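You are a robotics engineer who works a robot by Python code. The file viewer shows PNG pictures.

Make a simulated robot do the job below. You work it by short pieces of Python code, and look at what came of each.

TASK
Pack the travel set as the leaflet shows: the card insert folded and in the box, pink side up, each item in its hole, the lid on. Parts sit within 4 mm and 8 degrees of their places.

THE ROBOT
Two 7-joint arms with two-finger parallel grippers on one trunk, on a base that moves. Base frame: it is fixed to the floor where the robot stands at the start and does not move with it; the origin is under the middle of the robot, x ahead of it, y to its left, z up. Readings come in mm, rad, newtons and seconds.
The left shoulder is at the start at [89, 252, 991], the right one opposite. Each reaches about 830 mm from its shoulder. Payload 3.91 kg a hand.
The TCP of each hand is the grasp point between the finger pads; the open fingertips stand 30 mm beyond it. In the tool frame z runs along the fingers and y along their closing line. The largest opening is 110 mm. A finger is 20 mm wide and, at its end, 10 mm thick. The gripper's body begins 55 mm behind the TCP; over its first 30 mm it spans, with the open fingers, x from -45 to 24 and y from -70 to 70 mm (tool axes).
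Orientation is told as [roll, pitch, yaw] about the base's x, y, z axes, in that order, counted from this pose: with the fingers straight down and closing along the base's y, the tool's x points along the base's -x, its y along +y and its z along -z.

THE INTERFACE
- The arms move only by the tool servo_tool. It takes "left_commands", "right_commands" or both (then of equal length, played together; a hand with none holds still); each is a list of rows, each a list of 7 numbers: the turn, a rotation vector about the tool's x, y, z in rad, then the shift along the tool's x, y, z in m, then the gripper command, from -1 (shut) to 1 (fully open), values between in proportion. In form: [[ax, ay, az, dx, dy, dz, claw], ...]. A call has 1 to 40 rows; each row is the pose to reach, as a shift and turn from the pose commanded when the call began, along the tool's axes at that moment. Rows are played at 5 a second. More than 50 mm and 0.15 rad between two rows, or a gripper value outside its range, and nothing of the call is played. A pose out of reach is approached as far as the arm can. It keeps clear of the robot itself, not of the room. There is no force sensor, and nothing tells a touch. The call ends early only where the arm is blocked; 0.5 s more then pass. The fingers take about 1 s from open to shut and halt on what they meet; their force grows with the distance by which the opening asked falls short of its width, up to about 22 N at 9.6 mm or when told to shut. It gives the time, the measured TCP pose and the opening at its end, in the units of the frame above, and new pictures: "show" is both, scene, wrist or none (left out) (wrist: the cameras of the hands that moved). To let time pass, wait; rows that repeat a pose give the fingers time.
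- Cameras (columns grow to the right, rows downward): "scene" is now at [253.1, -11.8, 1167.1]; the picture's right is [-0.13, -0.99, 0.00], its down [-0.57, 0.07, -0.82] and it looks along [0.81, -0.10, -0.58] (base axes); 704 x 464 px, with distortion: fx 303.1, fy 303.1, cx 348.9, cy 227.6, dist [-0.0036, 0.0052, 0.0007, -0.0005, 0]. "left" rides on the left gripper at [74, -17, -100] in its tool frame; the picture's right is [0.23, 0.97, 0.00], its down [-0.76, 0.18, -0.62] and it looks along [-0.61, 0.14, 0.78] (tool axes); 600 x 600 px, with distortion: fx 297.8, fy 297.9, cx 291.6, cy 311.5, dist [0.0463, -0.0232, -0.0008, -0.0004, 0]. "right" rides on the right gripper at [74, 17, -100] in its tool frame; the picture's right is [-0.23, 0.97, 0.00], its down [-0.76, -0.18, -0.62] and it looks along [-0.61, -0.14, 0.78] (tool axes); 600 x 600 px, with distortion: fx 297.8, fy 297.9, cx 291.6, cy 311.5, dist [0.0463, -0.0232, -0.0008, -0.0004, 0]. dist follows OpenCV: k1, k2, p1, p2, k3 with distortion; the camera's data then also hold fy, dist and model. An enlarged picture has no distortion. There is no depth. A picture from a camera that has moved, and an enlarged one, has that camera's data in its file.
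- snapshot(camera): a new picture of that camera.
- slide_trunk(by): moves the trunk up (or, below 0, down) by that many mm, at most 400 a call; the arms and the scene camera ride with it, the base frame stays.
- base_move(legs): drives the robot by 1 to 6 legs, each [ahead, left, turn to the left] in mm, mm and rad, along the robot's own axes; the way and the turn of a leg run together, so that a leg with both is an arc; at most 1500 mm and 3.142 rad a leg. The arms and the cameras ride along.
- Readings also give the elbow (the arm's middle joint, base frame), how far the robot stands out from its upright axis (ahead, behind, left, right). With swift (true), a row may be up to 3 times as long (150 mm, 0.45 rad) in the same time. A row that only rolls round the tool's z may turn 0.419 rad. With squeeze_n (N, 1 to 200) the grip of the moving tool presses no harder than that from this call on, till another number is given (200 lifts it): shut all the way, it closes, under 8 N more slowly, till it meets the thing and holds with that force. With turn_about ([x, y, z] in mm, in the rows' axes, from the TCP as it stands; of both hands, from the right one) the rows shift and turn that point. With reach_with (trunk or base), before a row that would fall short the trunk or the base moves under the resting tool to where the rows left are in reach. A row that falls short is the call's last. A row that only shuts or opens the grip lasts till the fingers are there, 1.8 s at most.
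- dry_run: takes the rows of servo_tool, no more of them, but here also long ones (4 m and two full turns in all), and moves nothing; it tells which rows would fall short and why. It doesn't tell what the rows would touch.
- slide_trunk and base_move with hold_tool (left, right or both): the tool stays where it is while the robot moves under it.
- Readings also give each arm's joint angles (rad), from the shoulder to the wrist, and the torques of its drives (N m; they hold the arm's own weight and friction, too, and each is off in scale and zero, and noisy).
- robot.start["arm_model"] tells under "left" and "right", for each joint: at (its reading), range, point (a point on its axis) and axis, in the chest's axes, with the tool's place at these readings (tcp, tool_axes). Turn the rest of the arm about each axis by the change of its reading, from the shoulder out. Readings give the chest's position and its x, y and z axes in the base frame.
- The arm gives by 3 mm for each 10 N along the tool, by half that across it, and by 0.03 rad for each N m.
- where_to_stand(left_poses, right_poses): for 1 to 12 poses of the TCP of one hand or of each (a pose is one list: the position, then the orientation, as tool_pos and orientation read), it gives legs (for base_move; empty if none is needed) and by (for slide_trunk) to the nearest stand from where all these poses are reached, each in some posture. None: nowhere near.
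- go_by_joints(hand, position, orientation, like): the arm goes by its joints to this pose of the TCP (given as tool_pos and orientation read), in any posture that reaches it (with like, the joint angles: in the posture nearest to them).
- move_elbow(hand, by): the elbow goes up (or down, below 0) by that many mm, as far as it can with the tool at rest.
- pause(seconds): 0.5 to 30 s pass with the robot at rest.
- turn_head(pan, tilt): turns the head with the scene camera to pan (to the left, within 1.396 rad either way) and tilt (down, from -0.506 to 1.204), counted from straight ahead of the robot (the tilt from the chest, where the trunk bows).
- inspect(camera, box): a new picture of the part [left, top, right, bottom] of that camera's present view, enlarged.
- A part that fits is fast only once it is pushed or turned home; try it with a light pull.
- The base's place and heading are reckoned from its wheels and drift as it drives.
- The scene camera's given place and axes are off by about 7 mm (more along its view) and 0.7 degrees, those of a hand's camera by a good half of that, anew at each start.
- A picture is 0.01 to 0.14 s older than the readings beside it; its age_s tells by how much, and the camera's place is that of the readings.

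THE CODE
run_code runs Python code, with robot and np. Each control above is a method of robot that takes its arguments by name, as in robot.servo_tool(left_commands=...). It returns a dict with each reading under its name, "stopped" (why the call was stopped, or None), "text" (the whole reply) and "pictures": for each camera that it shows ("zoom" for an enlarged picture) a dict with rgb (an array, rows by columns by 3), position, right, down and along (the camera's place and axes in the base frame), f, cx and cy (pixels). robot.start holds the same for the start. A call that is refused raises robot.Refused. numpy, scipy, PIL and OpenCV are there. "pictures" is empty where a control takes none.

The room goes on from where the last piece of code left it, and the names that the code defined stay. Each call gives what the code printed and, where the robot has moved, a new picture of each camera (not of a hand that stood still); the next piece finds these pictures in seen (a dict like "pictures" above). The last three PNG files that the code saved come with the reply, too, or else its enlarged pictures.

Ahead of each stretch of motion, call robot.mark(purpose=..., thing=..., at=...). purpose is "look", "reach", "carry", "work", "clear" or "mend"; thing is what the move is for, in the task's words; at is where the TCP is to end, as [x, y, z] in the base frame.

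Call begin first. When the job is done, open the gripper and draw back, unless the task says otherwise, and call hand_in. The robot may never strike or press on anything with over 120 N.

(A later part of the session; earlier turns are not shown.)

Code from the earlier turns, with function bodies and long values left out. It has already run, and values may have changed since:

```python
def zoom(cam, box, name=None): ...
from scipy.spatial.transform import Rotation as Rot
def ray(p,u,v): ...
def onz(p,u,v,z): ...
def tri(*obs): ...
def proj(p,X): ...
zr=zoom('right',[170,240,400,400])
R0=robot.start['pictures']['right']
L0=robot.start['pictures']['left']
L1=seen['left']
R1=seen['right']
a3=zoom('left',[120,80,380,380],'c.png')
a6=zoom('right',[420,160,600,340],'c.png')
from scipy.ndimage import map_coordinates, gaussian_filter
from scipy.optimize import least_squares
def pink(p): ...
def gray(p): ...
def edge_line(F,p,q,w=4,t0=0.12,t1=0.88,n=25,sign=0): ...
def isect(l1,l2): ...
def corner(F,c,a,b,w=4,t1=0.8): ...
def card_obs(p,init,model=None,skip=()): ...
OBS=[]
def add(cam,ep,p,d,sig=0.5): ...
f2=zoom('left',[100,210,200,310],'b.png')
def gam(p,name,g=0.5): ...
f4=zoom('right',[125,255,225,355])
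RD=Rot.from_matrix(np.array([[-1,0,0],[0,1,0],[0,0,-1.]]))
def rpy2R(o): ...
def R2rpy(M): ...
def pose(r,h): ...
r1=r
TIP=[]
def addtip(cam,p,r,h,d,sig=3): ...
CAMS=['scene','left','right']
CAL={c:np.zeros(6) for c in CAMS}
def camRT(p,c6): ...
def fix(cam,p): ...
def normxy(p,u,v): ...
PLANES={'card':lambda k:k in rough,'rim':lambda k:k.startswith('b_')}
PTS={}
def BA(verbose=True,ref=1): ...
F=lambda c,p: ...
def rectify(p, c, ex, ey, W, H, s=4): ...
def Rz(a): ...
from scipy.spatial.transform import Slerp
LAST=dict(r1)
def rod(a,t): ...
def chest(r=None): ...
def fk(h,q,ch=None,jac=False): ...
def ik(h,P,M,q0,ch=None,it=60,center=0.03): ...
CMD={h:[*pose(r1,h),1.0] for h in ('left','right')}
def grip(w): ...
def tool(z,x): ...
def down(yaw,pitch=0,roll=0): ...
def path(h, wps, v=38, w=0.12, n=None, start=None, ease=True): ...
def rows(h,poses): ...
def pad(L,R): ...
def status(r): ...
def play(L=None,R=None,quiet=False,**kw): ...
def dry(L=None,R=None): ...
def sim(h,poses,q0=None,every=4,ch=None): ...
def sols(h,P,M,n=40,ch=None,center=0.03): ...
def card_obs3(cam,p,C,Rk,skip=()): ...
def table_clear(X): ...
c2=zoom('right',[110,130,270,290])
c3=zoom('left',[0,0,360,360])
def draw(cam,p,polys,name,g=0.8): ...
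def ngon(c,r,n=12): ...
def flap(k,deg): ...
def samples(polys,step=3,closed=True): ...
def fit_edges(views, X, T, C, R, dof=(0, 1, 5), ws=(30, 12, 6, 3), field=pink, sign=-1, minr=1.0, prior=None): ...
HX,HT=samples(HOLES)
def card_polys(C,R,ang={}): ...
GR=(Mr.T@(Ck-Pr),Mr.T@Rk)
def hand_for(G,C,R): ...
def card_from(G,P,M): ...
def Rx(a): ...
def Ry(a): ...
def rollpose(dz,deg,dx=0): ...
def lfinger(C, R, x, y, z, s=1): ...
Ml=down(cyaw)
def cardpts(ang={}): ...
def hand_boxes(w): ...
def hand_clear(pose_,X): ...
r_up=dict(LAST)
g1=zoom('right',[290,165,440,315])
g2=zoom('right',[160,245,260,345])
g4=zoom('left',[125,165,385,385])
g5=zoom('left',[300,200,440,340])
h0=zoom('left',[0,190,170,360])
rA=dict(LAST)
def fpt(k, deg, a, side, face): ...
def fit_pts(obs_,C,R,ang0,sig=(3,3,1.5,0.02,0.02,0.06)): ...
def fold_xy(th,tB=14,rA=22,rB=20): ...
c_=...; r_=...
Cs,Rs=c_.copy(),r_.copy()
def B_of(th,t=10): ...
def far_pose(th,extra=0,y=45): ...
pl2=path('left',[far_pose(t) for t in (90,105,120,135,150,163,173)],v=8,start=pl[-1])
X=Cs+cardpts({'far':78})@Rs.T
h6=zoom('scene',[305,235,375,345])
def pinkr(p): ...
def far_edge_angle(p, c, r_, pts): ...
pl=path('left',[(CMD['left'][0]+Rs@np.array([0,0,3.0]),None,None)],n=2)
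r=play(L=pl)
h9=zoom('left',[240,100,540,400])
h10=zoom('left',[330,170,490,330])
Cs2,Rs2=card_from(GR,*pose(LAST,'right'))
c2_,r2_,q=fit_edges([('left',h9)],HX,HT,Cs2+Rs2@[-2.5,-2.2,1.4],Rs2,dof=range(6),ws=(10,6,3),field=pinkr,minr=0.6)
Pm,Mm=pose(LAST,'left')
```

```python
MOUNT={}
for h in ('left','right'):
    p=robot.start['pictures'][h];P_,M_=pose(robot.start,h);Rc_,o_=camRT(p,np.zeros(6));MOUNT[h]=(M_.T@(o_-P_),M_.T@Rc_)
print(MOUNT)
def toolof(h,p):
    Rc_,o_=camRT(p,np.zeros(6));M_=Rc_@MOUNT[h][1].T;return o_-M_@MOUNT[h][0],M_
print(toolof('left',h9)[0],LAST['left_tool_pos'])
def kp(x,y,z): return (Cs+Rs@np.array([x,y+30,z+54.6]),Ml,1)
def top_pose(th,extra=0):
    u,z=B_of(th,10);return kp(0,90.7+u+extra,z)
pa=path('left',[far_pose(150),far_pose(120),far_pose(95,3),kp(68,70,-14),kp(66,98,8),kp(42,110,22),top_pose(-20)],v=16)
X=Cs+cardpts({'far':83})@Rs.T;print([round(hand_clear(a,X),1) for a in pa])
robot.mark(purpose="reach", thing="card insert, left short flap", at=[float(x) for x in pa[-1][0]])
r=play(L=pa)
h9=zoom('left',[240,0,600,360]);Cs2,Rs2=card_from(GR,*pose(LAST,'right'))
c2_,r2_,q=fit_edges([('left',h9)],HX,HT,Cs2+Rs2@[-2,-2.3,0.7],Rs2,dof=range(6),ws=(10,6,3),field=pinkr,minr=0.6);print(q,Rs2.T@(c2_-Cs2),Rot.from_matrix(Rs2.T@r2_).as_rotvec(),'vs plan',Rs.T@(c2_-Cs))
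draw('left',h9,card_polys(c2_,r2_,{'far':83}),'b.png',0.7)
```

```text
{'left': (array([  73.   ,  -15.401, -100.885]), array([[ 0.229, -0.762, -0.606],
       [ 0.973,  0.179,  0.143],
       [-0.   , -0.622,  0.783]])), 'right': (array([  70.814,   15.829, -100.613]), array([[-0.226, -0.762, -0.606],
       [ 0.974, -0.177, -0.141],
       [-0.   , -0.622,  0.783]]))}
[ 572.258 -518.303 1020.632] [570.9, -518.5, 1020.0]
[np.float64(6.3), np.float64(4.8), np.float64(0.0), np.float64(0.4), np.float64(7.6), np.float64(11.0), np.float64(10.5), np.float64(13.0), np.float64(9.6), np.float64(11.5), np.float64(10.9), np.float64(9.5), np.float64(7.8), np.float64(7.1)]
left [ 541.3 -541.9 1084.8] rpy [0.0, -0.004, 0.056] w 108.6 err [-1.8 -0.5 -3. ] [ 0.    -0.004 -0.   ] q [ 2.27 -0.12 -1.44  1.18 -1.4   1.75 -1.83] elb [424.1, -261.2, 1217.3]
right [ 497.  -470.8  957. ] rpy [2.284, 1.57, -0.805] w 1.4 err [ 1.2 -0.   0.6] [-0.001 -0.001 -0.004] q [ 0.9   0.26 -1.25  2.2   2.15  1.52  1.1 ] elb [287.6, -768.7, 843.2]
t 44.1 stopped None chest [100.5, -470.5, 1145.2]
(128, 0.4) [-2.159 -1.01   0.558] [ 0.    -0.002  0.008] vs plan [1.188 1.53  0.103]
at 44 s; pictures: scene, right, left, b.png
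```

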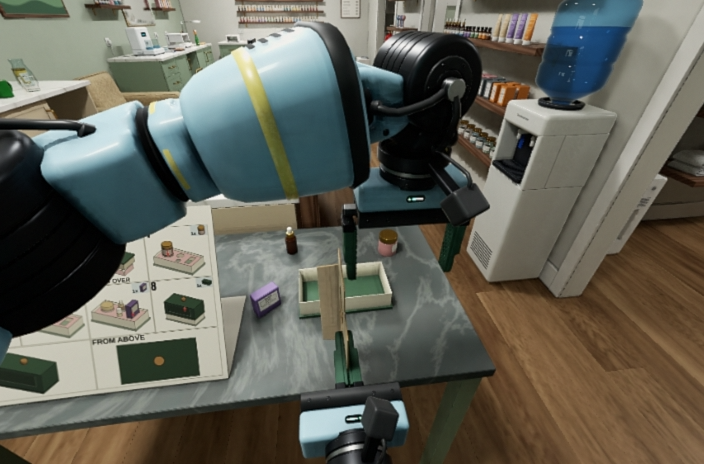

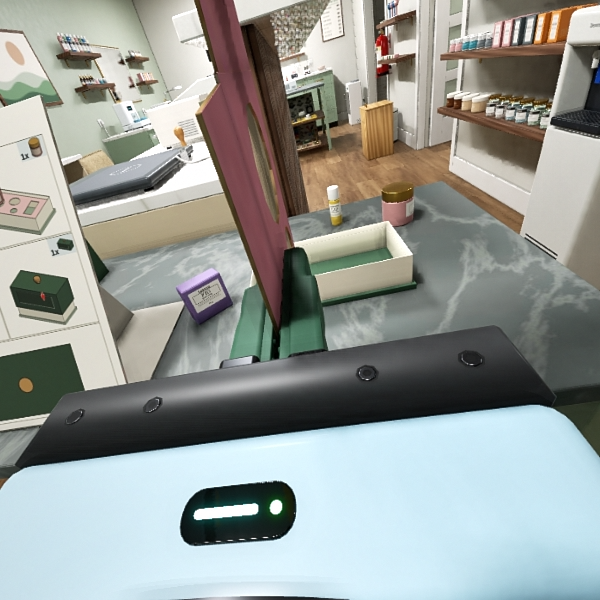

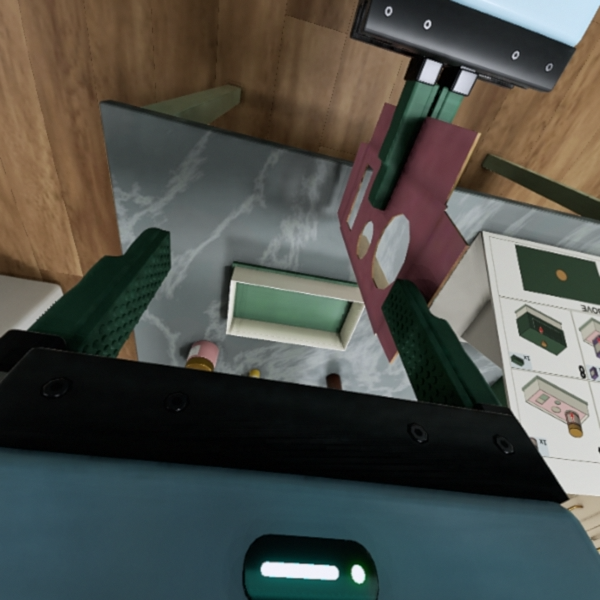

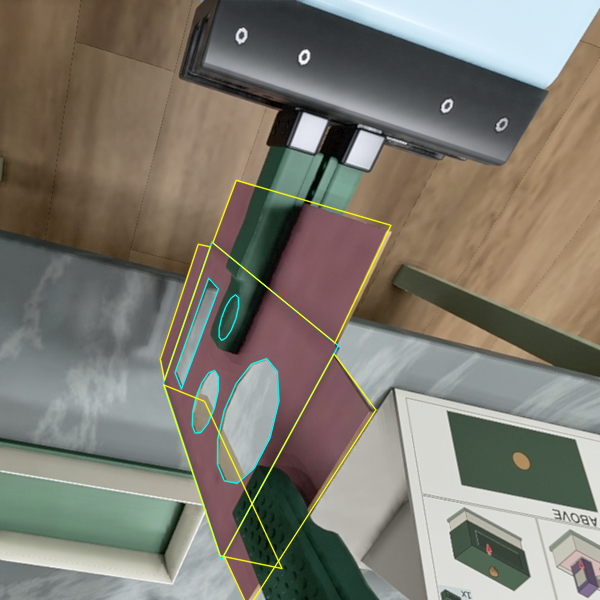

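```python
def mount(h,p,r):
    P_,M_=pose(r,h);Rc_,o_=camRT(p,np.zeros(6));return np.round(M_.T@(o_-P_),1),np.round(Rot.from_matrix(MOUNT[h][1].T@M_.T@Rc_).as_rotvec(),4)
for h,p,r_ in [('left',L0,robot.start),('left',L1,r1),('left',a3,r1),('left',f2,r1),('left',g4,r_up),('left',h0,rA),('left',h9,LAST),('left',seen['left'],LAST),('right',R0,robot.start),('right',R1,r1),('right',f4,r1),('right',g1,r_up),('right',seen['right'],LAST)]:
    print(h,*mount(h,p,r_))
for h in ('left','right'):
    r=robot.snapshot(camera=h);print(r['text'][:600]);p=r['pictures'][h];print(p['position'],fk(h,LAST[h+'_joint angles'])[0],CMD[h][0])
```

```text
left [  73.   -15.4 -100.9] [-0. -0. -0.]
left [  72.   -16.3 -101. ] [-0.002 -0.     0.002]
left [  72.   -16.3 -101. ] [-0.002 -0.     0.002]
left [  72.   -16.3 -101. ] [-0.002 -0.     0.002]
left [  71.4  -16.  -100.7] [-0.002  0.001 -0.   ]
left [  72.   -17.4 -100.6] [-0.002 -0.002  0.002]
left [  70.4  -15.1 -103.3] [-0.002 -0.002  0.003]
left [  70.4  -15.1 -103.3] [-0.002 -0.002  0.003]
right [  70.8   15.8 -100.6] [ 0. -0. -0.]
right [ 71.6  17.  -98.9] [-0.    -0.001  0.002]
right [ 71.6  17.  -98.9] [-0.    -0.001  0.002]
right [ 74.7  18.9 -97.1] [-0.    -0.002  0.001]
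right [  72.2   17.1 -100.3] [-0.001 -0.001  0.001]
taken
[ 471.4 -560.9 1187.8] [ 541.474 -540.653 1086.124] [ 543.134 -541.427 1087.808]
taken
[ 397.7 -493.1 1029.2] [ 495.234 -470.646  955.888] [ 495.836 -470.762  956.416]
at 44 s; pictures: none, as the robot has not moved
```

```python
LOG=[]
def log():
    for h in ('left','right'):
        p=robot.snapshot(camera=h)['pictures'][h];LOG.append((h,CMD[h][0].copy(),CMD[h][1].copy(),*pose(LAST,h),*fk(h,LAST[h+'_joint angles']),{k:v for k,v in p.items() if k!='rgb'},LAST['t']))
log()
Cs=Cs+Rs@np.array([0.6,0.8,0])
pl=path('left',[top_pose(t) for t in (0,20,40,60,75,90,105,120,135,150,160,168)],v=8)
robot.mark(purpose="work", thing="card insert, left short flap", at=[float(x) for x in pl[-1][0]])
r=play(L=pl);print(r['left_joint torques'],r['right_joint torques']);log()
h9=zoom('left',[240,0,600,360]);Cs2,Rs2=card_from(GR,*pose(LAST,'right'))
c2_,r2_,q=fit_edges([('left',h9)],HX,HT,Cs2+Rs2@[-2,-2,0.7],Rs2,dof=range(6),ws=(10,6,3),field=pinkr,minr=0.6);print(q,Rs2.T@(c2_-Cs2),Rot.from_matrix(Rs2.T@r2_).as_rotvec(),'vs plan',Rs.T@(c2_-Cs))
draw('left',h9,card_polys(c2_,r2_,{'far':83,'left':165}),'a.png',0.7)
h6=zoom('scene',[305,235,375,305]);gam(h6,'b.png',0.7)
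```

```text
left [ 542.1 -516.7 1039.7] rpy [0.002, -0.003, 0.056] w 109.2 err [-0.7  0.2 -1.6] [ 0.002 -0.003 -0.   ] q [ 2.19 -0.03 -1.48  1.33 -1.45  1.7  -1.79] elb [431.8, -232.8, 1190.4]
right [ 497.  -471.   956.9] rpy [-1.897, 1.569, 1.298] w 1.4 err [ 1.2 -0.2  0.5] [ 0.002 -0.    -0.003] q [ 0.9   0.26 -1.25  2.2   2.15  1.52  1.11] elb [289.2, -767.7, 840.4]
t 46.9 stopped None chest [100.5, -470.4, 1145.2]
[20.55, 0.6, 8.43, -1.17, -0.05, -0.47, -0.46] [8.75, -3.85, 2.16, 6.65, -0.82, -1.13, -0.2]
(126, 0.22) [-1.269 -2.696  0.734] [-0.001 -0.001  0.004] vs plan [ 1.462 -1.062  0.413]
at 47 s; pictures: scene, right, left, a.png, b.png
```

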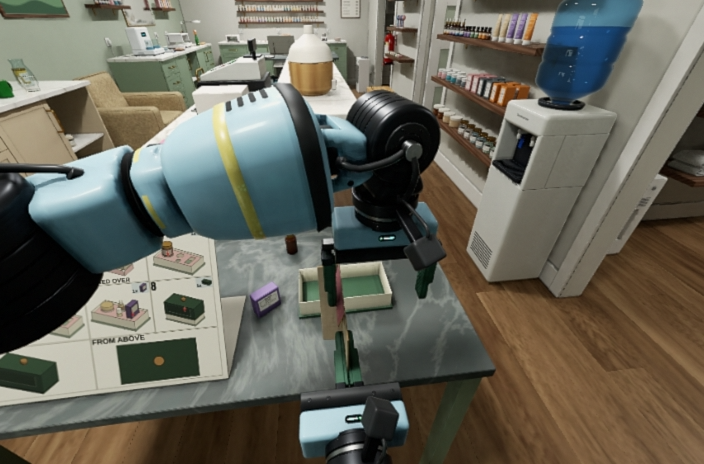

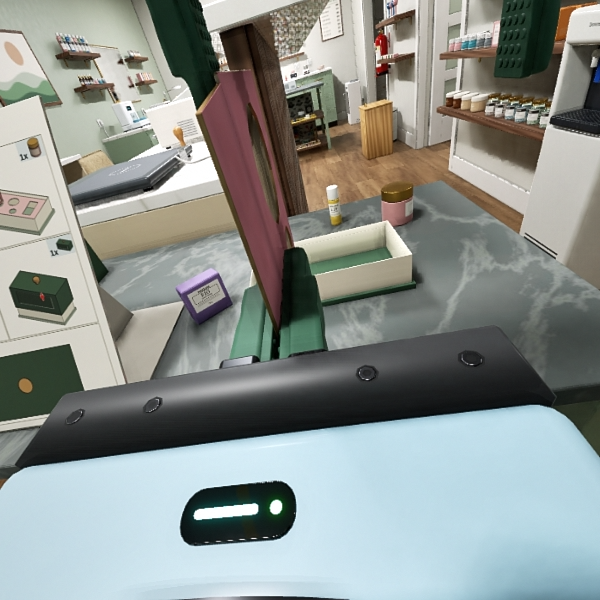

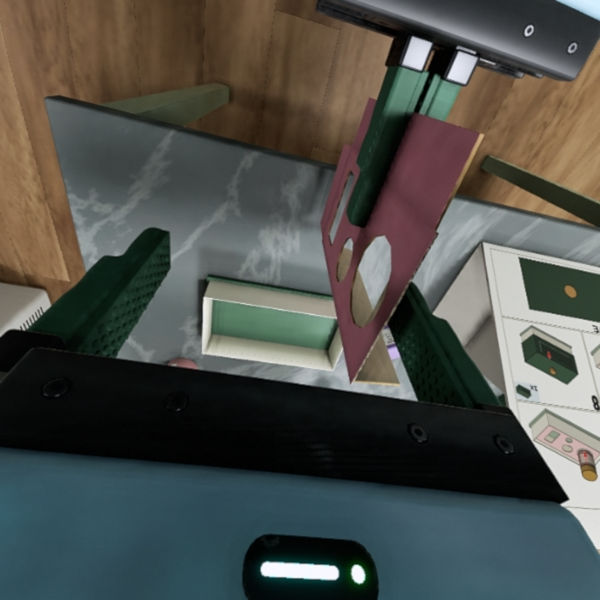

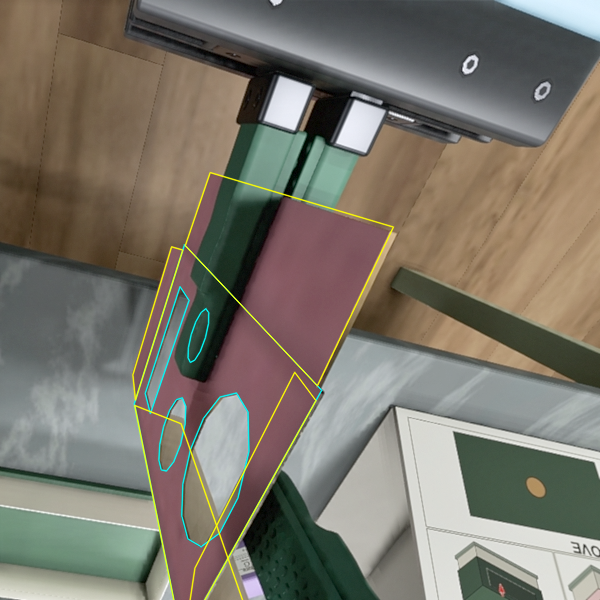

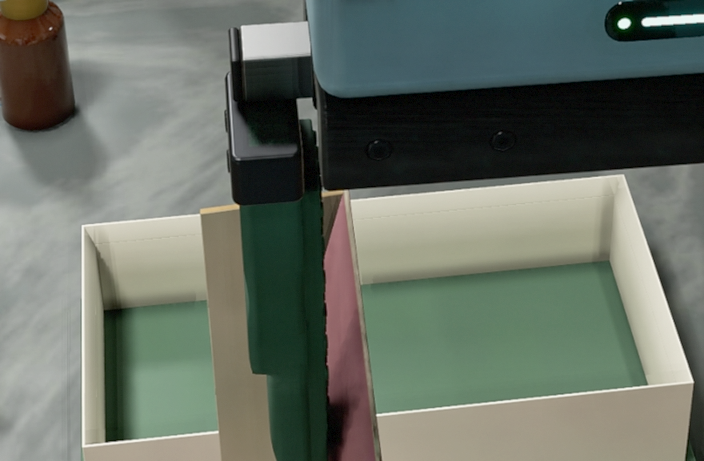

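```python
GR=(GR[0]+GR[1]@np.array([-1.2,-2.2,0]),GR[1]@Rz(0.004))
pa=path('left',[top_pose(150),top_pose(120),top_pose(95,4),top_pose(80,14)],v=14,ease=False)
Pr_,Mr_=CMD['right'][0],CMD['right'][1]
N=12;u=np.arange(1,N+1)/N;s=0.5-0.5*np.cos(np.pi*u)
prr=[[Pr_,Mr_@Rz(-np.pi*x),-1] for x in s]
Cs,Rs=card_from(GR,Pr_,prr[-1][1]);print(Cs,Rs)
def kp2(x,y,z): return (Cs+Rs@np.array([x,-(y+30),z+54.6]),Ml,1)
def top2(th,extra=0):
    u,z=B_of(th,10);return kp2(0,90.7+u+extra,z)
pb=path('left',[(pa[-1][0]+[0,30,16],None,None),top2(-25)],v=25,start=pa[-1])
pl=pa+pb; pr=[CMD['right']]*(len(pa)+1)+prr
pl,pr=pad(pl,pr)
for a,b in zip(pl,pr):
    c,r_=card_from(GR,*b[:2]);X=c+cardpts({'far':83,'left':83})@r_.T;print(np.round(a[0]),round(hand_clear(a,X),1),round(table_clear(X),1))
dry(L=pl,R=pr)
```

```text
[ 541.285 -467.504  966.82 ] [[ 0.999 -0.008 -0.054]
 [ 0.054 -0.     0.999]
 [-0.008 -1.    -0.   ]]
[ 542. -506. 1048.] 2.0 25.6
[ 542. -503. 1061.] 0.4 25.6
[ 542. -505. 1074.] 3.6 25.6
[ 542. -507. 1086.] 16.5 25.6
[ 542. -502. 1090.] 19.5 25.6
[ 542. -487. 1100.] 30.8 25.8
[ 542. -465. 1104.] 42.9 28.7
[ 541. -442. 1106.] 59.8 39.7
[ 540. -419. 1107.] 79.7 65.0
[ 539. -400. 1107.] 101.6 92.7
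[ 538. -394. 1107.] 120.3 127.6
[ 538. -394. 1107.] 114.3 96.8
[ 538. -394. 1107.] 92.0 76.9
[ 538. -394. 1107.] 61.7 69.0
[ 538. -394. 1107.] 34.0 69.2
[ 538. -394. 1107.] 15.7 72.2
[ 538. -394. 1107.] 8.9 73.7
dry: every row is in reach
at 47 s; pictures: scene
```

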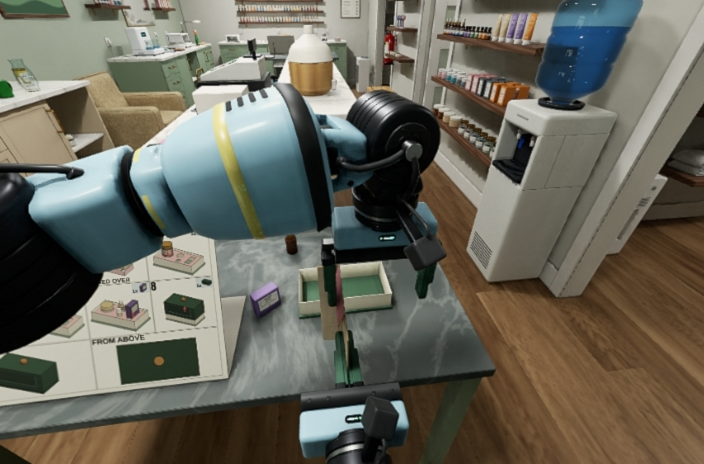

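```python
robot.mark(purpose="reach", thing="card insert, right short flap", at=[float(x) for x in pl[-1][0]])
r=play(L=pl,R=pr);log()
h9=zoom('left',[0,0,340,340]);Cs2,Rs2=card_from(GR,*pose(LAST,'right'))
c2_,r2_,q=fit_edges([('left',h9)],HX,HT,Cs2,Rs2,dof=range(6),ws=(10,6,3),field=pinkr,minr=0.6);print(q,Rs2.T@(c2_-Cs2),Rot.from_matrix(Rs2.T@r2_).as_rotvec(),'vs plan',Rs.T@(c2_-Cs))
draw('left',h9,card_polys(c2_,r2_,{'far':83,'left':83}),'a.png',0.7)
h6=zoom('scene',[300,235,400,385]);draw('scene',h6,card_polys(Cs2,Rs2,{'far':83,'left':83})[4:],'b.png',0.7)
```

```text
left [ 538.4 -394.1 1106.9] rpy [0.0, -0.004, 0.056] w 108.6 err [ 0.  -0.4 -0.6] [ 0.    -0.004 -0.   ] q [ 2.31  0.3  -1.44  1.56 -1.32  1.78 -1.87] elb [407.0, -125.7, 1227.5]
right [ 496.9 -470.4  957. ] rpy [2.421, -1.567, -2.365] w 1.4 err [1.1 0.4 0.6] [ 0.003 -0.003 -0.   ] q [ 1.11  0.3  -1.43  2.2   2.25  1.69 -1.9 ] elb [339.2, -777.5, 879.4]
t 50.8 stopped None chest [100.4, -470.5, 1145.3]
(117, 0.25) [-0.644  1.011 -0.369] [0.002 0.006 0.01 ] vs plan [ 0.406  0.29  -0.095]
at 51 s; pictures: scene, right, left, a.png, b.png
```

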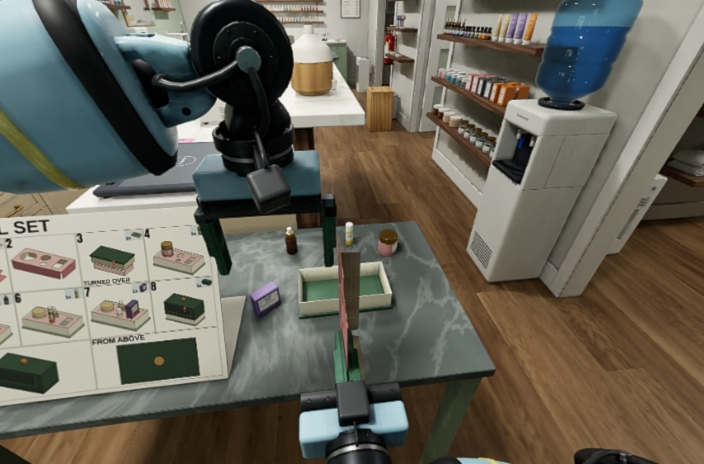

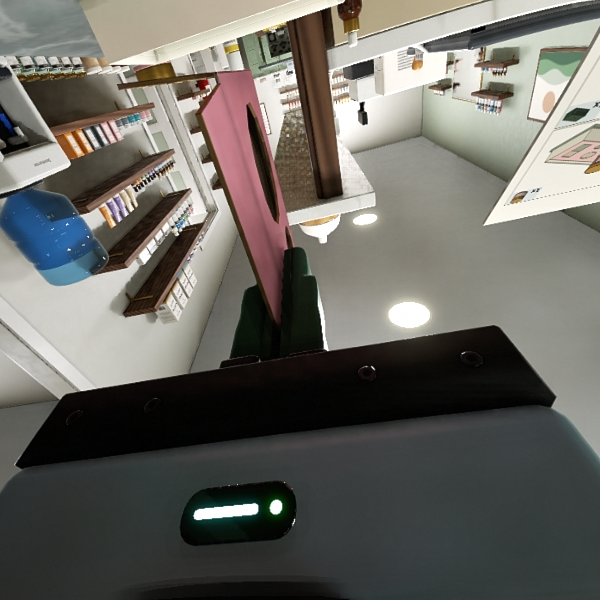

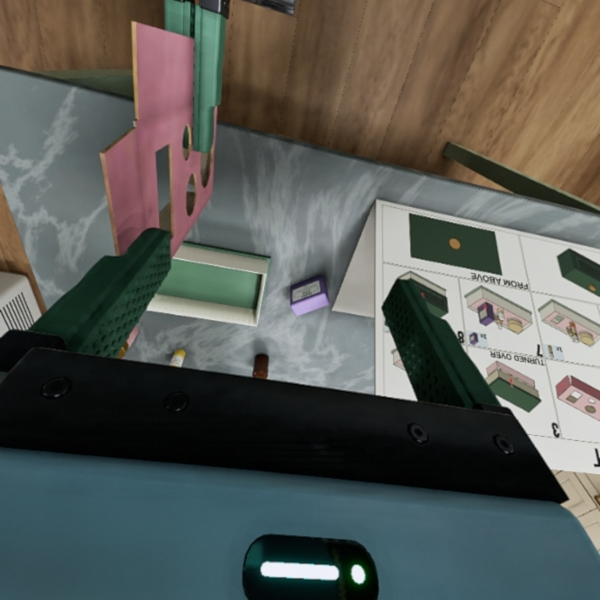

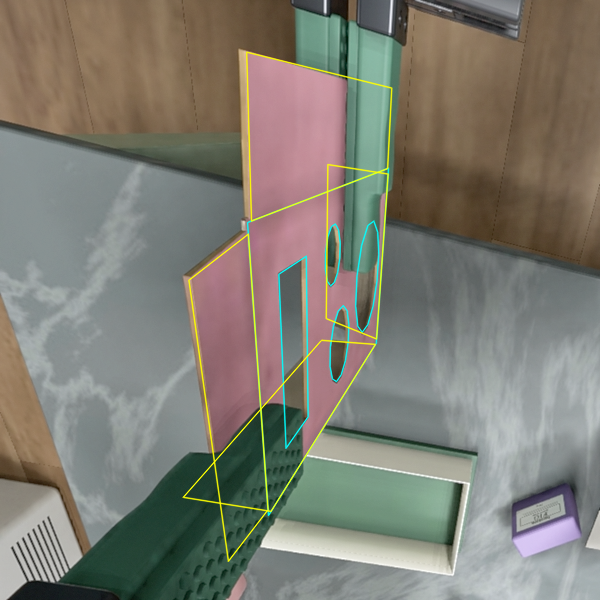

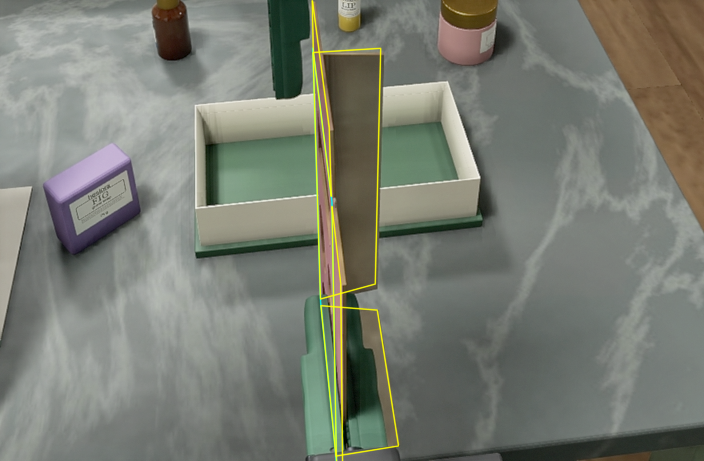

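```python
pl=path('left',[top2(t) for t in (0,20,40,60,75,90,105,120,135,150,160,168)],v=8)
robot.mark(purpose="work", thing="card insert, right short flap", at=[float(x) for x in pl[-1][0]])
r=play(L=pl);print(r['left_joint torques'],r['right_joint torques']);log()
h9=zoom('left',[0,20,340,360]);Cs2,Rs2=card_from(GR,*pose(LAST,'right'))
c2_,r2_,q=fit_edges([('left',h9)],HX,HT,Cs2,Rs2,dof=range(6),ws=(10,6,3),field=pinkr,minr=0.6);print(q,Rs2.T@(c2_-Cs2),Rot.from_matrix(Rs2.T@r2_).as_rotvec(),'vs plan',Rs.T@(c2_-Cs))
draw('left',h9,card_polys(c2_,r2_,{'far':83,'left':83,'right':165}),'a.png',0.7)
h6=zoom('scene',[310,235,390,315]);gam(h6,'b.png',0.7)
h7=zoom('right',[100,30,280,210]);draw('right',h7,card_polys(Cs2,Rs2,{'far':83,'left':83,'right':165}),'c.png',0.7)
```

```text
left [ 538.6 -420.2 1059.5] rpy [-0.002, -0.002, 0.056] w 109.4 err [-0.8 -0.2 -1.5] [-0.002 -0.002 -0.   ] q [ 2.25  0.26 -1.5   1.57 -1.36  1.69 -1.83] elb [415.9, -140.4, 1206.3]
right [ 495.2 -470.2  957.1] rpy [-0.549, -1.572, 0.609] w 1.4 err [-0.6  0.6  0.7] [ 0.001 -0.001  0.004] q [ 1.11  0.3  -1.43  2.2   2.25  1.69 -1.91] elb [341.9, -779.0, 877.0]
t 53.7 stopped None chest [102.4, -471.0, 1144.4]
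[19.22, 2.59, 8.05, -0.97, -0.48, 0.36, -0.26] [10.78, -1.74, 3.54, 6.06, -1.12, -0.04, -0.01]
(117, 0.3) [ 1.519  3.44  -1.121] [-0.     0.005  0.012] vs plan [ 0.902  2.712 -0.348]
at 54 s; pictures: scene, right, left, a.png, b.png, c.png
```

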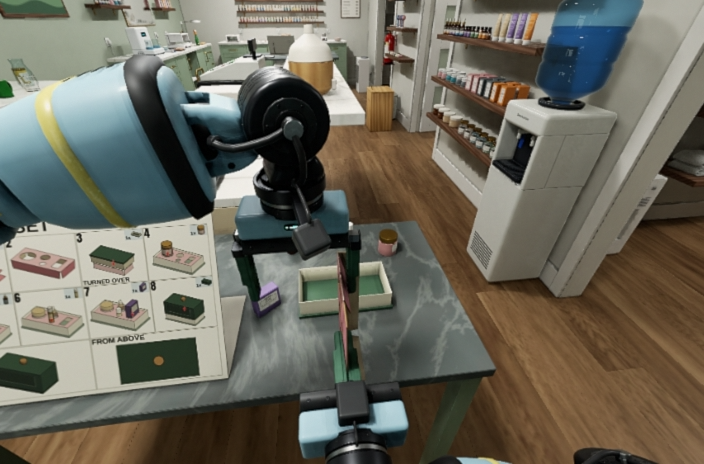

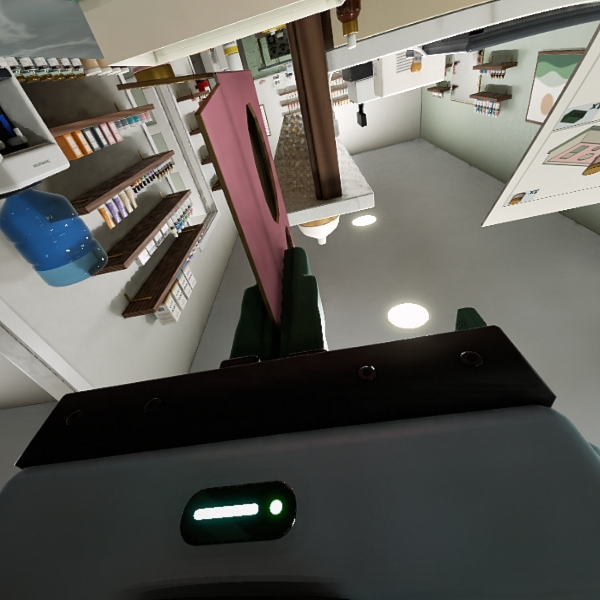

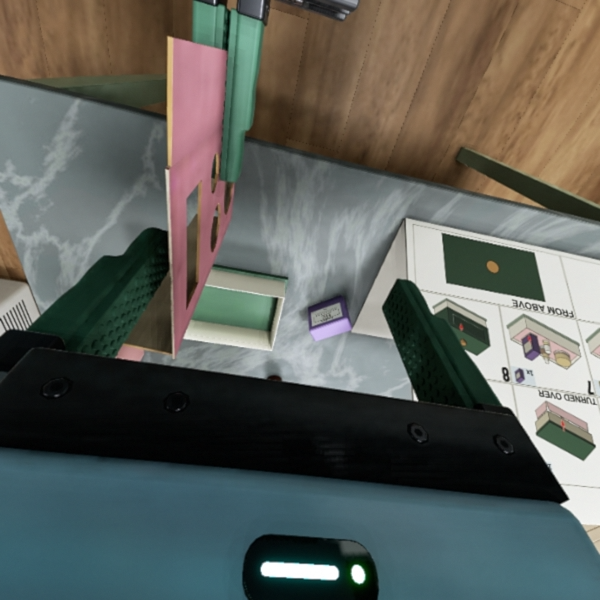

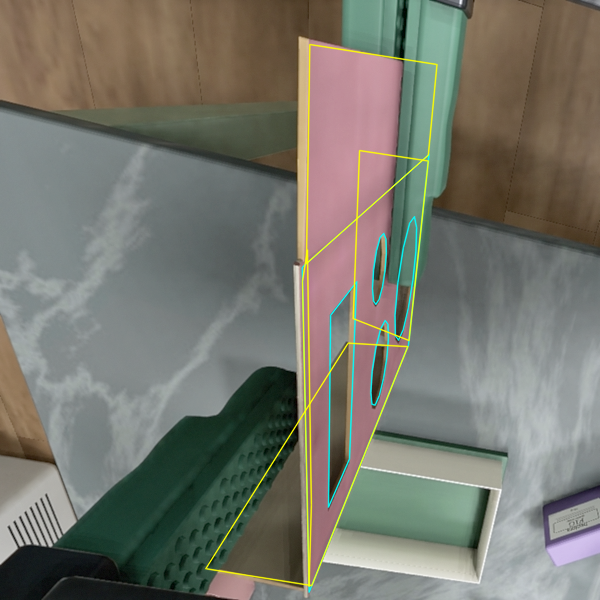

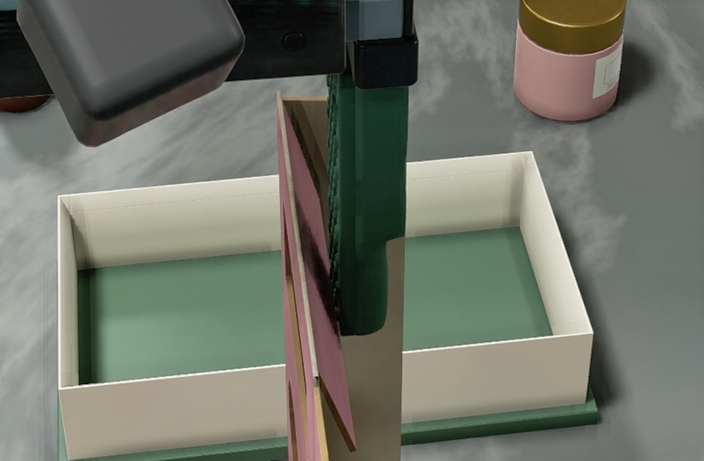

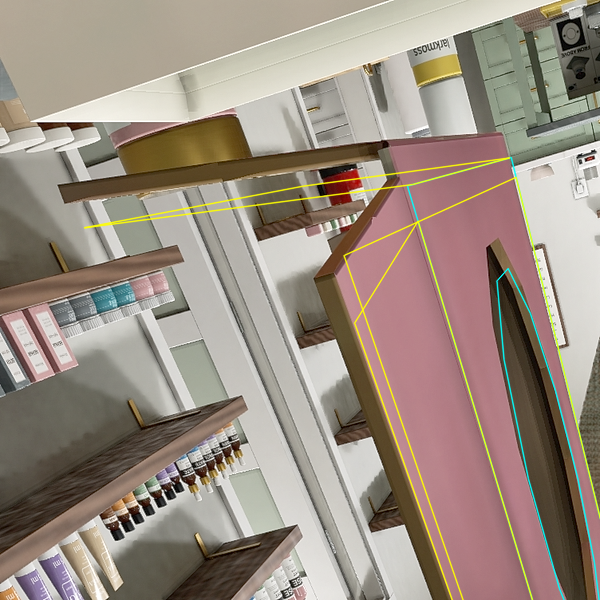

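```python
GR=(GR[0]+GR[1]@np.array([0.3,1.2,0]),GR[1]@Rz(0.008))
pa=path('left',[top2(150),top2(120),top2(95,4),top2(85,18)],v=14,ease=False)
Pr_,Mr_=CMD['right'][0],CMD['right'][1]
N=7;u=np.arange(1,N+1)/N;s=0.5-0.5*np.cos(np.pi*u)
prr=[[Pr_,Mr_@Rz(np.pi/2*x),-1] for x in s]
Ch,Rh=card_from(GR,Pr_,prr[-1][1]);hyaw=Rot.from_matrix(Rh).as_euler('xyz');print(Ch,hyaw)
Mh=down(hyaw[2])
Pabove=Ch+Rh@np.array([0,-6.75,30+7])
pb=path('left',[(pa[-1][0]+[0,-12,6],Mh,grip(104)),(Pabove+[0,12,62],None,grip(90)),(Pabove,None,None)],v=20,start=pa[-1])
pl=pa+pb; pr=[CMD['right']]*(len(pa))+prr
pl,pr=pad(pl,pr)
A3={'far':83,'left':83,'right':83}
for a,b in zip(pl,pr):
    c,r_=card_from(GR,*b[:2]);X=c+cardpts(A3)@r_.T;print(np.round(a[0]),round(hand_clear(a,X),1))
dry(L=pl+[[Ch+Rh@np.array([0,-6.75,17]),Mh,grip(90)]],R=pr)
```

```text
[ 542.131 -477.377  957.118] [0.    0.002 0.072]
[ 540. -431. 1068.] 2.6
[ 540. -434. 1081.] 0.0
[ 540. -432. 1095.] 4.7
[ 540. -431. 1108.] 18.2
[ 540. -435. 1111.] 24.2
[ 540. -445. 1114.] 31.5
[ 541. -455. 1103.] 36.1
[ 542. -464. 1085.] 49.3
[ 543. -470. 1064.] 57.1
[ 543. -475. 1047.] 54.7
[ 543. -479. 1030.] 42.5
[ 543. -482. 1012.] 25.0
[ 543. -484.  999.] 11.5
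[ 543. -484.  994.] 7.0
dry: every row is in reach
at 54 s; pictures: scene
```

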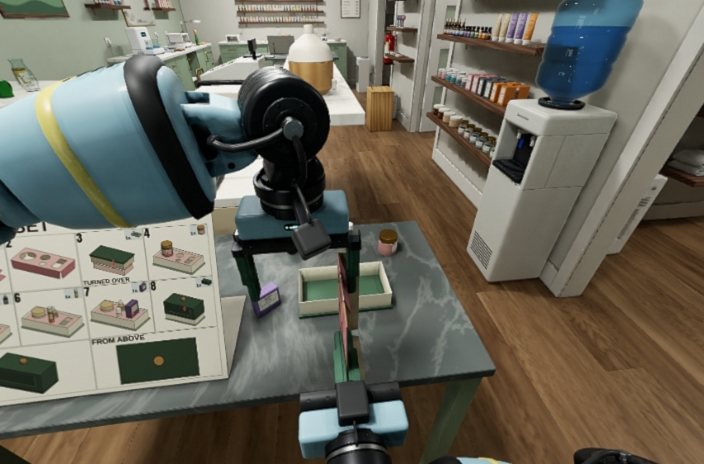

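```python
robot.mark(purpose="reach", thing="card insert", at=[float(x) for x in pl[-1][0]])
r=play(L=pl,R=pr);log()
k1=zoom('left',[80,60,520,500]);Cs2,Rs2=card_from(GR,*pose(LAST,'right'))
c2_,r2_,q=fit_edges([('left',k1)],HX,HT,Cs2,Rs2,dof=range(6),ws=(14,8,4,3),field=pinkr,minr=0.6);print(q,Rs2.T@(c2_-Cs2),Rot.from_matrix(Rs2.T@r2_).as_rotvec(),'vs plan',Rh.T@(c2_-Ch))
draw('left',k1,card_polys(c2_,r2_,A3),'a.png',0.7)
for L in LOG:
    h,Pc,Mc,Pr_,Mr_,Pf,Mf,p,t=L;Rc_,o_=camRT(p,np.zeros(6));Mt=Rc_@MOUNT[h][1].T
    print(h,t,'read-cmd',np.round(Pr_-Pc,1),'fk-cmd',np.round(Pf-Pc,1),'cam-cmd',np.round(o_-Mt@np.array([72,-16.7 if h=='left' else 16.7,-100.3])-Pc,1))
```

```text
left [ 541.7 -484.3  992.8] rpy [0.005, -0.002, 0.077] w 89.9 err [-1.  -0.2 -1.3] [ 0.005 -0.002  0.005] q [ 2.15  0.08 -1.57  1.46 -1.46  1.59 -1.76] elb [430.4, -196.8, 1172.5]
right [ 495.6 -470.9  956. ] rpy [1.576, 0.001, -1.513] w 1.4 err [-0.2 -0.1 -0.4] [ 0.001 -0.005  0.002] q [ 0.8   0.22 -1.16  2.2   2.11  1.42 -0.52] elb [260.2, -758.8, 825.6]
t 56.8 stopped None chest [102.1, -471.5, 1145.7]
(125, 0.31) [-1.603 -1.159 -0.34 ] [-0.007  0.007 -0.012] vs plan [-1.832 -1.207 -0.536]
left 44.1 read-cmd [-1.8 -0.5 -3. ] fk-cmd [-1.7  0.8 -1.7] cam-cmd [-0.2  1.1  0.1]
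right 44.1 read-cmd [ 1.2 -0.   0.6] fk-cmd [-0.6  0.1 -0.5] cam-cmd [ 1.1 -0.4  0.8]
left 46.9 read-cmd [-0.7  0.2 -1.6] fk-cmd [-0.8  1.6 -1.7] cam-cmd [ 0.5  0.9 -0.4]
right 46.9 read-cmd [ 1.2 -0.2  0.5] fk-cmd [-1.1  0.1 -1.2] cam-cmd [ 1.1 -0.6  0.7]
left 50.8 read-cmd [ 0.  -0.4 -0.6] fk-cmd [-1.   0.1 -0.7] cam-cmd [ 0.6 -0.2  1.7]
right 50.8 read-cmd [1.1 0.4 0.6] fk-cmd [-1.1  0.5 -0.5] cam-cmd [ 1.9 -0.4 -2.4]
left 53.7 read-cmd [-0.8 -0.2 -1.5] fk-cmd [ 0.5 -0.6 -1.2] cam-cmd [ 0.5 -0.9 -0.1]
right 53.7 read-cmd [-0.6  0.6  0.7] fk-cmd [ 0.6  0.8 -0.5] cam-cmd [ 0.3  1.1 -2.8]
left 56.8 read-cmd [-1.  -0.2 -1.3] fk-cmd [ 0.4 -0.7 -1.1] cam-cmd [-2.5  0.4 -0.5]
right 56.8 read-cmd [-0.2 -0.1 -0.4] fk-cmd [ 0.9 -0.7  0.7] cam-cmd [ 1.8 -0.1 -0. ]
at 57 s; pictures: scene, right, left, a.png
```

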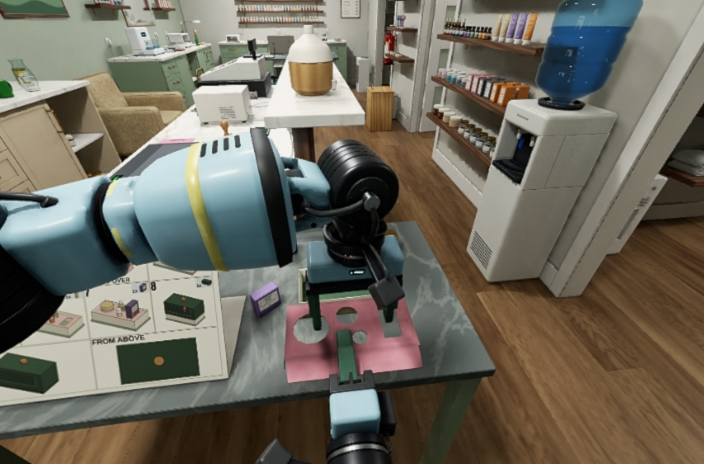

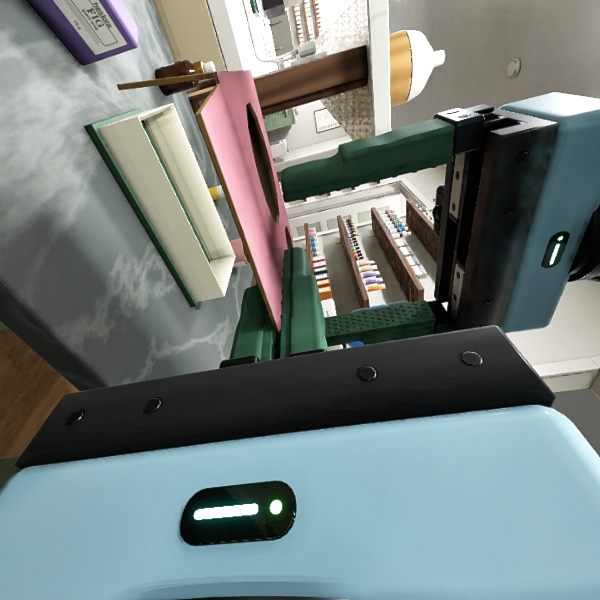

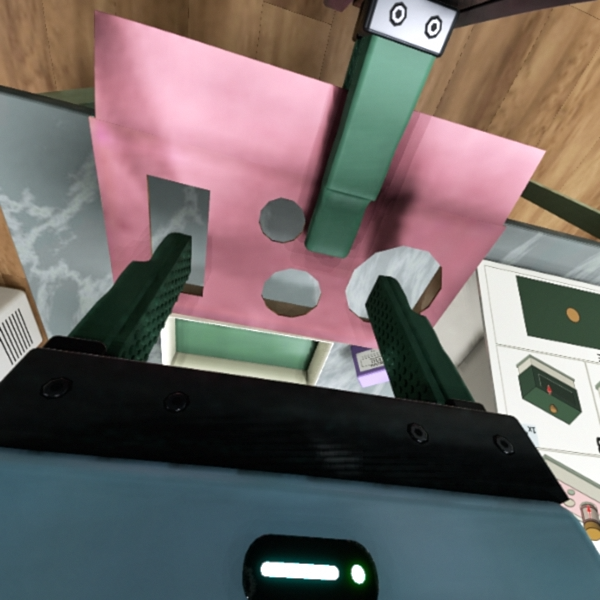

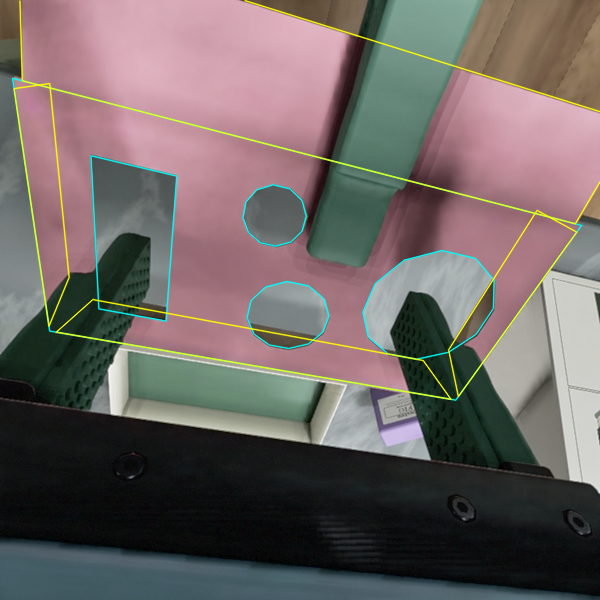

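```python
for h,s in (('left',-1),('right',1)):
    Ms=[]
    for L in LOG:
        if L[0]==h: Ms.append(L[4].T@camRT(L[7],np.zeros(6))[0])
    Ms.append(MOUNT[h][1]);MOUNT[h]=(np.array([72.3,16.7*s,-100.3]),Rot.from_matrix(Ms).mean().as_matrix())
def best(h,p,r=None,cmd=None):
    r=r or LAST;Pt,Mt=toolof(h,p);Pr_,Mr_=pose(r,h);Ps=[Pt,Pr_];W=[1,1.3]
    if cmd is not None: Ps.append(np.array(cmd));W.append(1)
    return np.average(Ps,0,W),Rot.from_matrix([Mt,Mr_]).mean().as_matrix()
def clean(h,p,r=None,cmd=None,PM=None):
    P_,M_=PM or best(h,p,r,cmd);Rc_=M_@MOUNT[h][1];q=dict(p)
    q.update(position=P_+M_@MOUNT[h][0],right=Rc_[:,0],down=Rc_[:,1],along=Rc_[:,2],tool=(P_,M_));return q
def hz(h,box,free=True): return clean(h,zoom(h,box),cmd=CMD[h][0] if free else None)
rc2={'right_tool_pos':[424.7,-565.2,912.5],'right_orientation':[1.574,-0.002,-1.515]}
rc3={'left_tool_pos':[641.6,-472.9,835.7],'left_orientation':[0.002,0.0,0.059]}
src=[(a3,'left',r1,None),(a6,'right',r1,None),(zr,'right',robot.start,None),(c2,'right',rc2,[425,-565,912]),(c3,'left',rc3,[641.2,-472.6,836.1]),(g1,'right',r_up,[495.8,-470.8,956.4]),(g2,'right',r_up,[495.8,-470.8,956.4]),(g4,'left',r_up,[615.5,-417.2,1111.8]),(g5,'left',r_up,[615.5,-417.2,1111.8])]
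cl={id(p):clean(h,p,r_,c) for p,h,r_,c in src}
OBS[:]=[(o[0],o[1],cl.get(id(o[2]),o[2]),*o[3:]) for o in OBS]
T2=[]
for t in TIP:
    if t[0]=='scene':
        P_,M_=cl[id(a3)]['tool'];T2.append((t[0],t[1],P_,M_,*t[4:]))
    else:
        q=clean(t[0],t[1],r1);T2.append((t[0],q,*q['tool'],*t[4:]))
TIP[:]=T2
import inspect as _i
def BA(verbose=True,ref=1):
    names=sorted({o[3] for o in OBS}); eps=sorted({o[1] for o in OBS}-{ref})
    pics=[]
    for o in OBS+[(t[0],0,t[1]) for t in TIP]:
        key=tuple(np.round(o[2]['position'],2))
        if key not in pics: pics.append(key)
    for k in names:
        if k not in PTS:
            oo=[(fix(o[0],o[2]),o[4],o[5]) for o in OBS if o[3]==k]
            PTS[k]=tri(*oo)[0] if len(oo)>1 else onz(*oo[0],800)
    pl=list(PLANES)
    x0=np.concatenate([np.concatenate([CAL[c] for c in CAMS]),[9.7,0.5,29.5],np.zeros(3*len(eps)),np.zeros(6*len(pics)),[np.mean([PTS[k][2] for k in names if PLANES[q](k)]) for q in pl],np.concatenate([PTS[k] for k in names])])
    nx=[normxy(o[2],o[4],o[5]) for o in OBS]; nt=[normxy(t[1],t[7],t[8]) for t in TIP]
    def unpack(x):
        i=18;cal={c:x[6*j:6*j+6] for j,c in enumerate(CAMS)};tip=x[i:i+3];i+=3
        ep={e:x[i+3*j:i+3*j+3] for j,e in enumerate(eps)};i+=3*len(eps)
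        pn={e:x[i+6*j:i+6*j+6] for j,e in enumerate(pics)};i+=6*len(pics)
        pz=dict(zip(pl,x[i:i+len(pl)]));i+=len(pl)
        return cal,tip,ep,pn,pz,dict(zip(names,x[i:].reshape(-1,3)))
    keys=[tuple(np.round(o[2]['position'],2)) for o in OBS];tkeys=[tuple(np.round(t[1]['position'],2)) for t in TIP]
    def res(x,det=False):
        cal,tip,ep,pn,pz,P=unpack(x);R=[];cache={}
        def cam(c,p,key,noise=True):
            if (key,noise) not in cache: cache[key,noise]=camRT(p,cal[c]+(pn[key] if noise else 0))
            return cache[key,noise]
        for o,n,key in zip(OBS,nx,keys):
            X=P[o[3]]
            if o[1]!=ref:
                e=ep[o[1]];X=X+np.array([e[0]-e[2]*(X[1]+470),e[1]+e[2]*(X[0]-50),0])
            Rc,c=cam(o[0],o[2],key);Y=Rc.T@(X-c);R+=list((Y[:2]/Y[2]-n)*o[2]['f']/o[6])
        for t,n,key in zip(TIP,nt,tkeys):
            X=t[2]+t[3]@np.array([t[5]*tip[0],t[6]*(t[4]/2+tip[1]),tip[2]])
            Rc,c=cam(t[0],t[1],key,t[0]=='scene');Y=Rc.T@(X-c);R+=list((Y[:2]/Y[2]-n)*t[1]['f']/t[9])
        if det: return np.array(R)
        for c,(a,b) in zip(CAMS,[((4,4,7),.007),((3,3,5),.0045),((3,3,5),.0045)]): R+=list(cal[c][:3]/a)+list(cal[c][3:]/b)
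        R+=list((tip-[9.5,0.7,29.7])/[0.7,0.7,0.4])
        for e in ep.values(): R+=list(e/[8,8,.008])
        for e in pn.values(): R+=list(e[:3]/0.8)+list(e[3:]/0.0013)
        for q in pl: R+=[(P[k][2]-pz[q])/0.2 for k in names if PLANES[q](k)]
        return np.array(R)
    s=least_squares(res,x0,loss='soft_l1',f_scale=2,x_scale='jac',max_nfev=25)
    cal,tip,ep,pn,pz,P=unpack(s.x);CAL.update({c:cal[c].copy() for c in CAMS});PTS.update(P)
    sd=np.sqrt(np.diag(np.linalg.pinv(s.jac.T@s.jac)));sdv=unpack(sd)
    d=res(s.x,True).reshape(-1,2)
    if verbose:
        print('cal',{c:(np.round(cal[c][:3],1),np.round(cal[c][3:],4),np.round(sdv[0][c],3)) for c in CAMS},'tip',tip,'ep',ep,'planes',pz,'sd',sdv[4],'rms',np.sqrt((d**2).mean()))
        for o,e in zip(OBS,d):
            if np.abs(e).max()>3: print('  out',o[0],o[1],o[3],e)
        print('tipres',np.round(d[len(OBS):],1).tolist())
    return P,sdv[5],ep
P,sd,ep=BA()
print({k:np.round(P[k],1).tolist() for k in P if k[:2]=='b_'})
k1=hz('left',[80,60,520,500])
c2_,r2_,q=fit_edges([('left',k1)],HX,HT,c2_,r2_,dof=range(6),ws=(14,8,4,3),field=pinkr,minr=0.6)
Pt,Mt=k1['tool'];print(q,'left TCP in card',r2_.T@(Pt-c2_),Rot.from_matrix(r2_.T@Mt@RD.as_matrix().T).as_rotvec(),c2_)
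```

```text
cal {'scene': (array([-6.8, -0. ,  1.4]), array([0.001, 0.002, 0.005]), array([0.744, 0.85 , 1.085, 0.002, 0.001, 0.001])), 'left': (array([ 2.2, -3.7, -0.8]), array([0.001, 0.003, 0.003]), array([0.401, 0.461, 0.755, 0.002, 0.002, 0.001])), 'right': (array([ 3.3,  0. , -7.4]), array([-0.   , -0.002, -0.001]), array([0.26 , 0.346, 0.773, 0.001, 0.001, 0.001]))} tip [ 9.796  0.858 29.604] ep {0: array([-2.159,  4.388,  0.006])} planes {'card': np.float64(800.5095738258216), 'rim': np.float64(845.0052591896764)} sd {'card': np.float64(0.7383399949286139), 'rim': np.float64(0.7548673894629925)} rms 0.37640502775045953
tipres [[0.1, -0.4], [-0.2, 0.7], [-0.2, 0.0], [0.1, -0.2], [-0.3, -0.4], [0.0, -0.4], [-0.0, 0.9], [0.1, -0.6], [-0.2, 0.3], [0.4, -1.0], [0.1, 0.2], [-0.2, 0.5]]
{'b_fl': [783.9, -376.9, 845.0], 'b_fr': [799.3, -568.2, 845.0], 'b_nl': [684.5, -385.1, 845.1], 'b_nr': [699.6, -576.3, 844.9]}
(124, 0.34) left TCP in card [-0.356 -5.329 36.393] [ 0.009 -0.009  0.013] [ 541.435 -478.865  957.02 ]
at 57 s; pictures: 165_zoom.png
```

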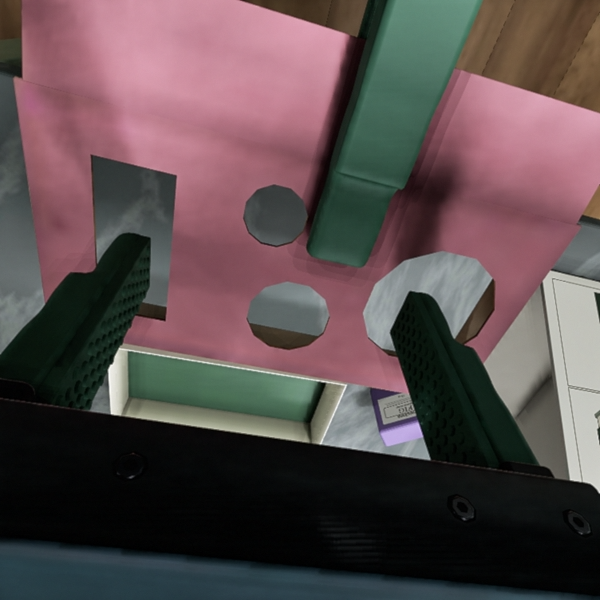

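```python
def corr(h,PM,Pt_,Mt_):
    # command that takes the measured tool pose PM to (Pt_,Mt_)
    return CMD[h][0]+(Pt_-PM[0]),Mt_@PM[1].T@CMD[h][1]
Pn,Mn=corr('left',k1['tool'],c2_+r2_@np.array([0,-6.75,17]),r2_@RD.as_matrix())
Mn=Slerp([0,1],Rot.from_matrix([CMD['left'][1],Mn]))(0.75).as_matrix()
robot.mark(purpose="reach", thing="card insert", at=[float(x) for x in Pn])
pl=path('left',[(Pn,Mn,grip(88))],n=4)+[[Pn,Mn,-1.0]]
r=play(L=pl);log()
k1=hz('left',[80,60,520,500],False)
c2_,r2_,q=fit_edges([('left',k1)],HX,HT,c2_,r2_,dof=range(6),ws=(14,8,4,3),field=pinkr,minr=0.6)
Pt,Mt=k1['tool'];print(q,'left TCP in card',r2_.T@(Pt-c2_),Rot.from_matrix(r2_.T@Mt@RD.as_matrix().T).as_rotvec(),c2_)
draw('left',k1,card_polys(c2_,r2_,A3),'a.png',0.7)
```

```text
left [ 542.9 -484.9  972.3] rpy [-0.001, 0.005, 0.064] w 75.6 err [-0.1  0.7 -2.4] [ 0.006 -0.001  0.002] q [ 2.12  0.08 -1.59  1.45 -1.49  1.57 -1.78] elb [431.6, -197.4, 1160.5]
right [ 495.6 -471.   956.1] rpy [1.576, 0.001, -1.515] w 1.4 err [-0.2 -0.2 -0.3] [ 0.001 -0.005 -0.   ] q [ 0.8   0.22 -1.16  2.2   2.11  1.42 -0.52] elb [260.2, -758.8, 825.6]
t 58.8 stopped None chest [102.1, -471.5, 1145.7]
(121, 0.38) left TCP in card [ 0.401 -6.876 16.164] [ 0.005 -0.005  0.004] [ 541.787 -478.835  956.618]
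at 59 s; pictures: scene, left, a.png
```

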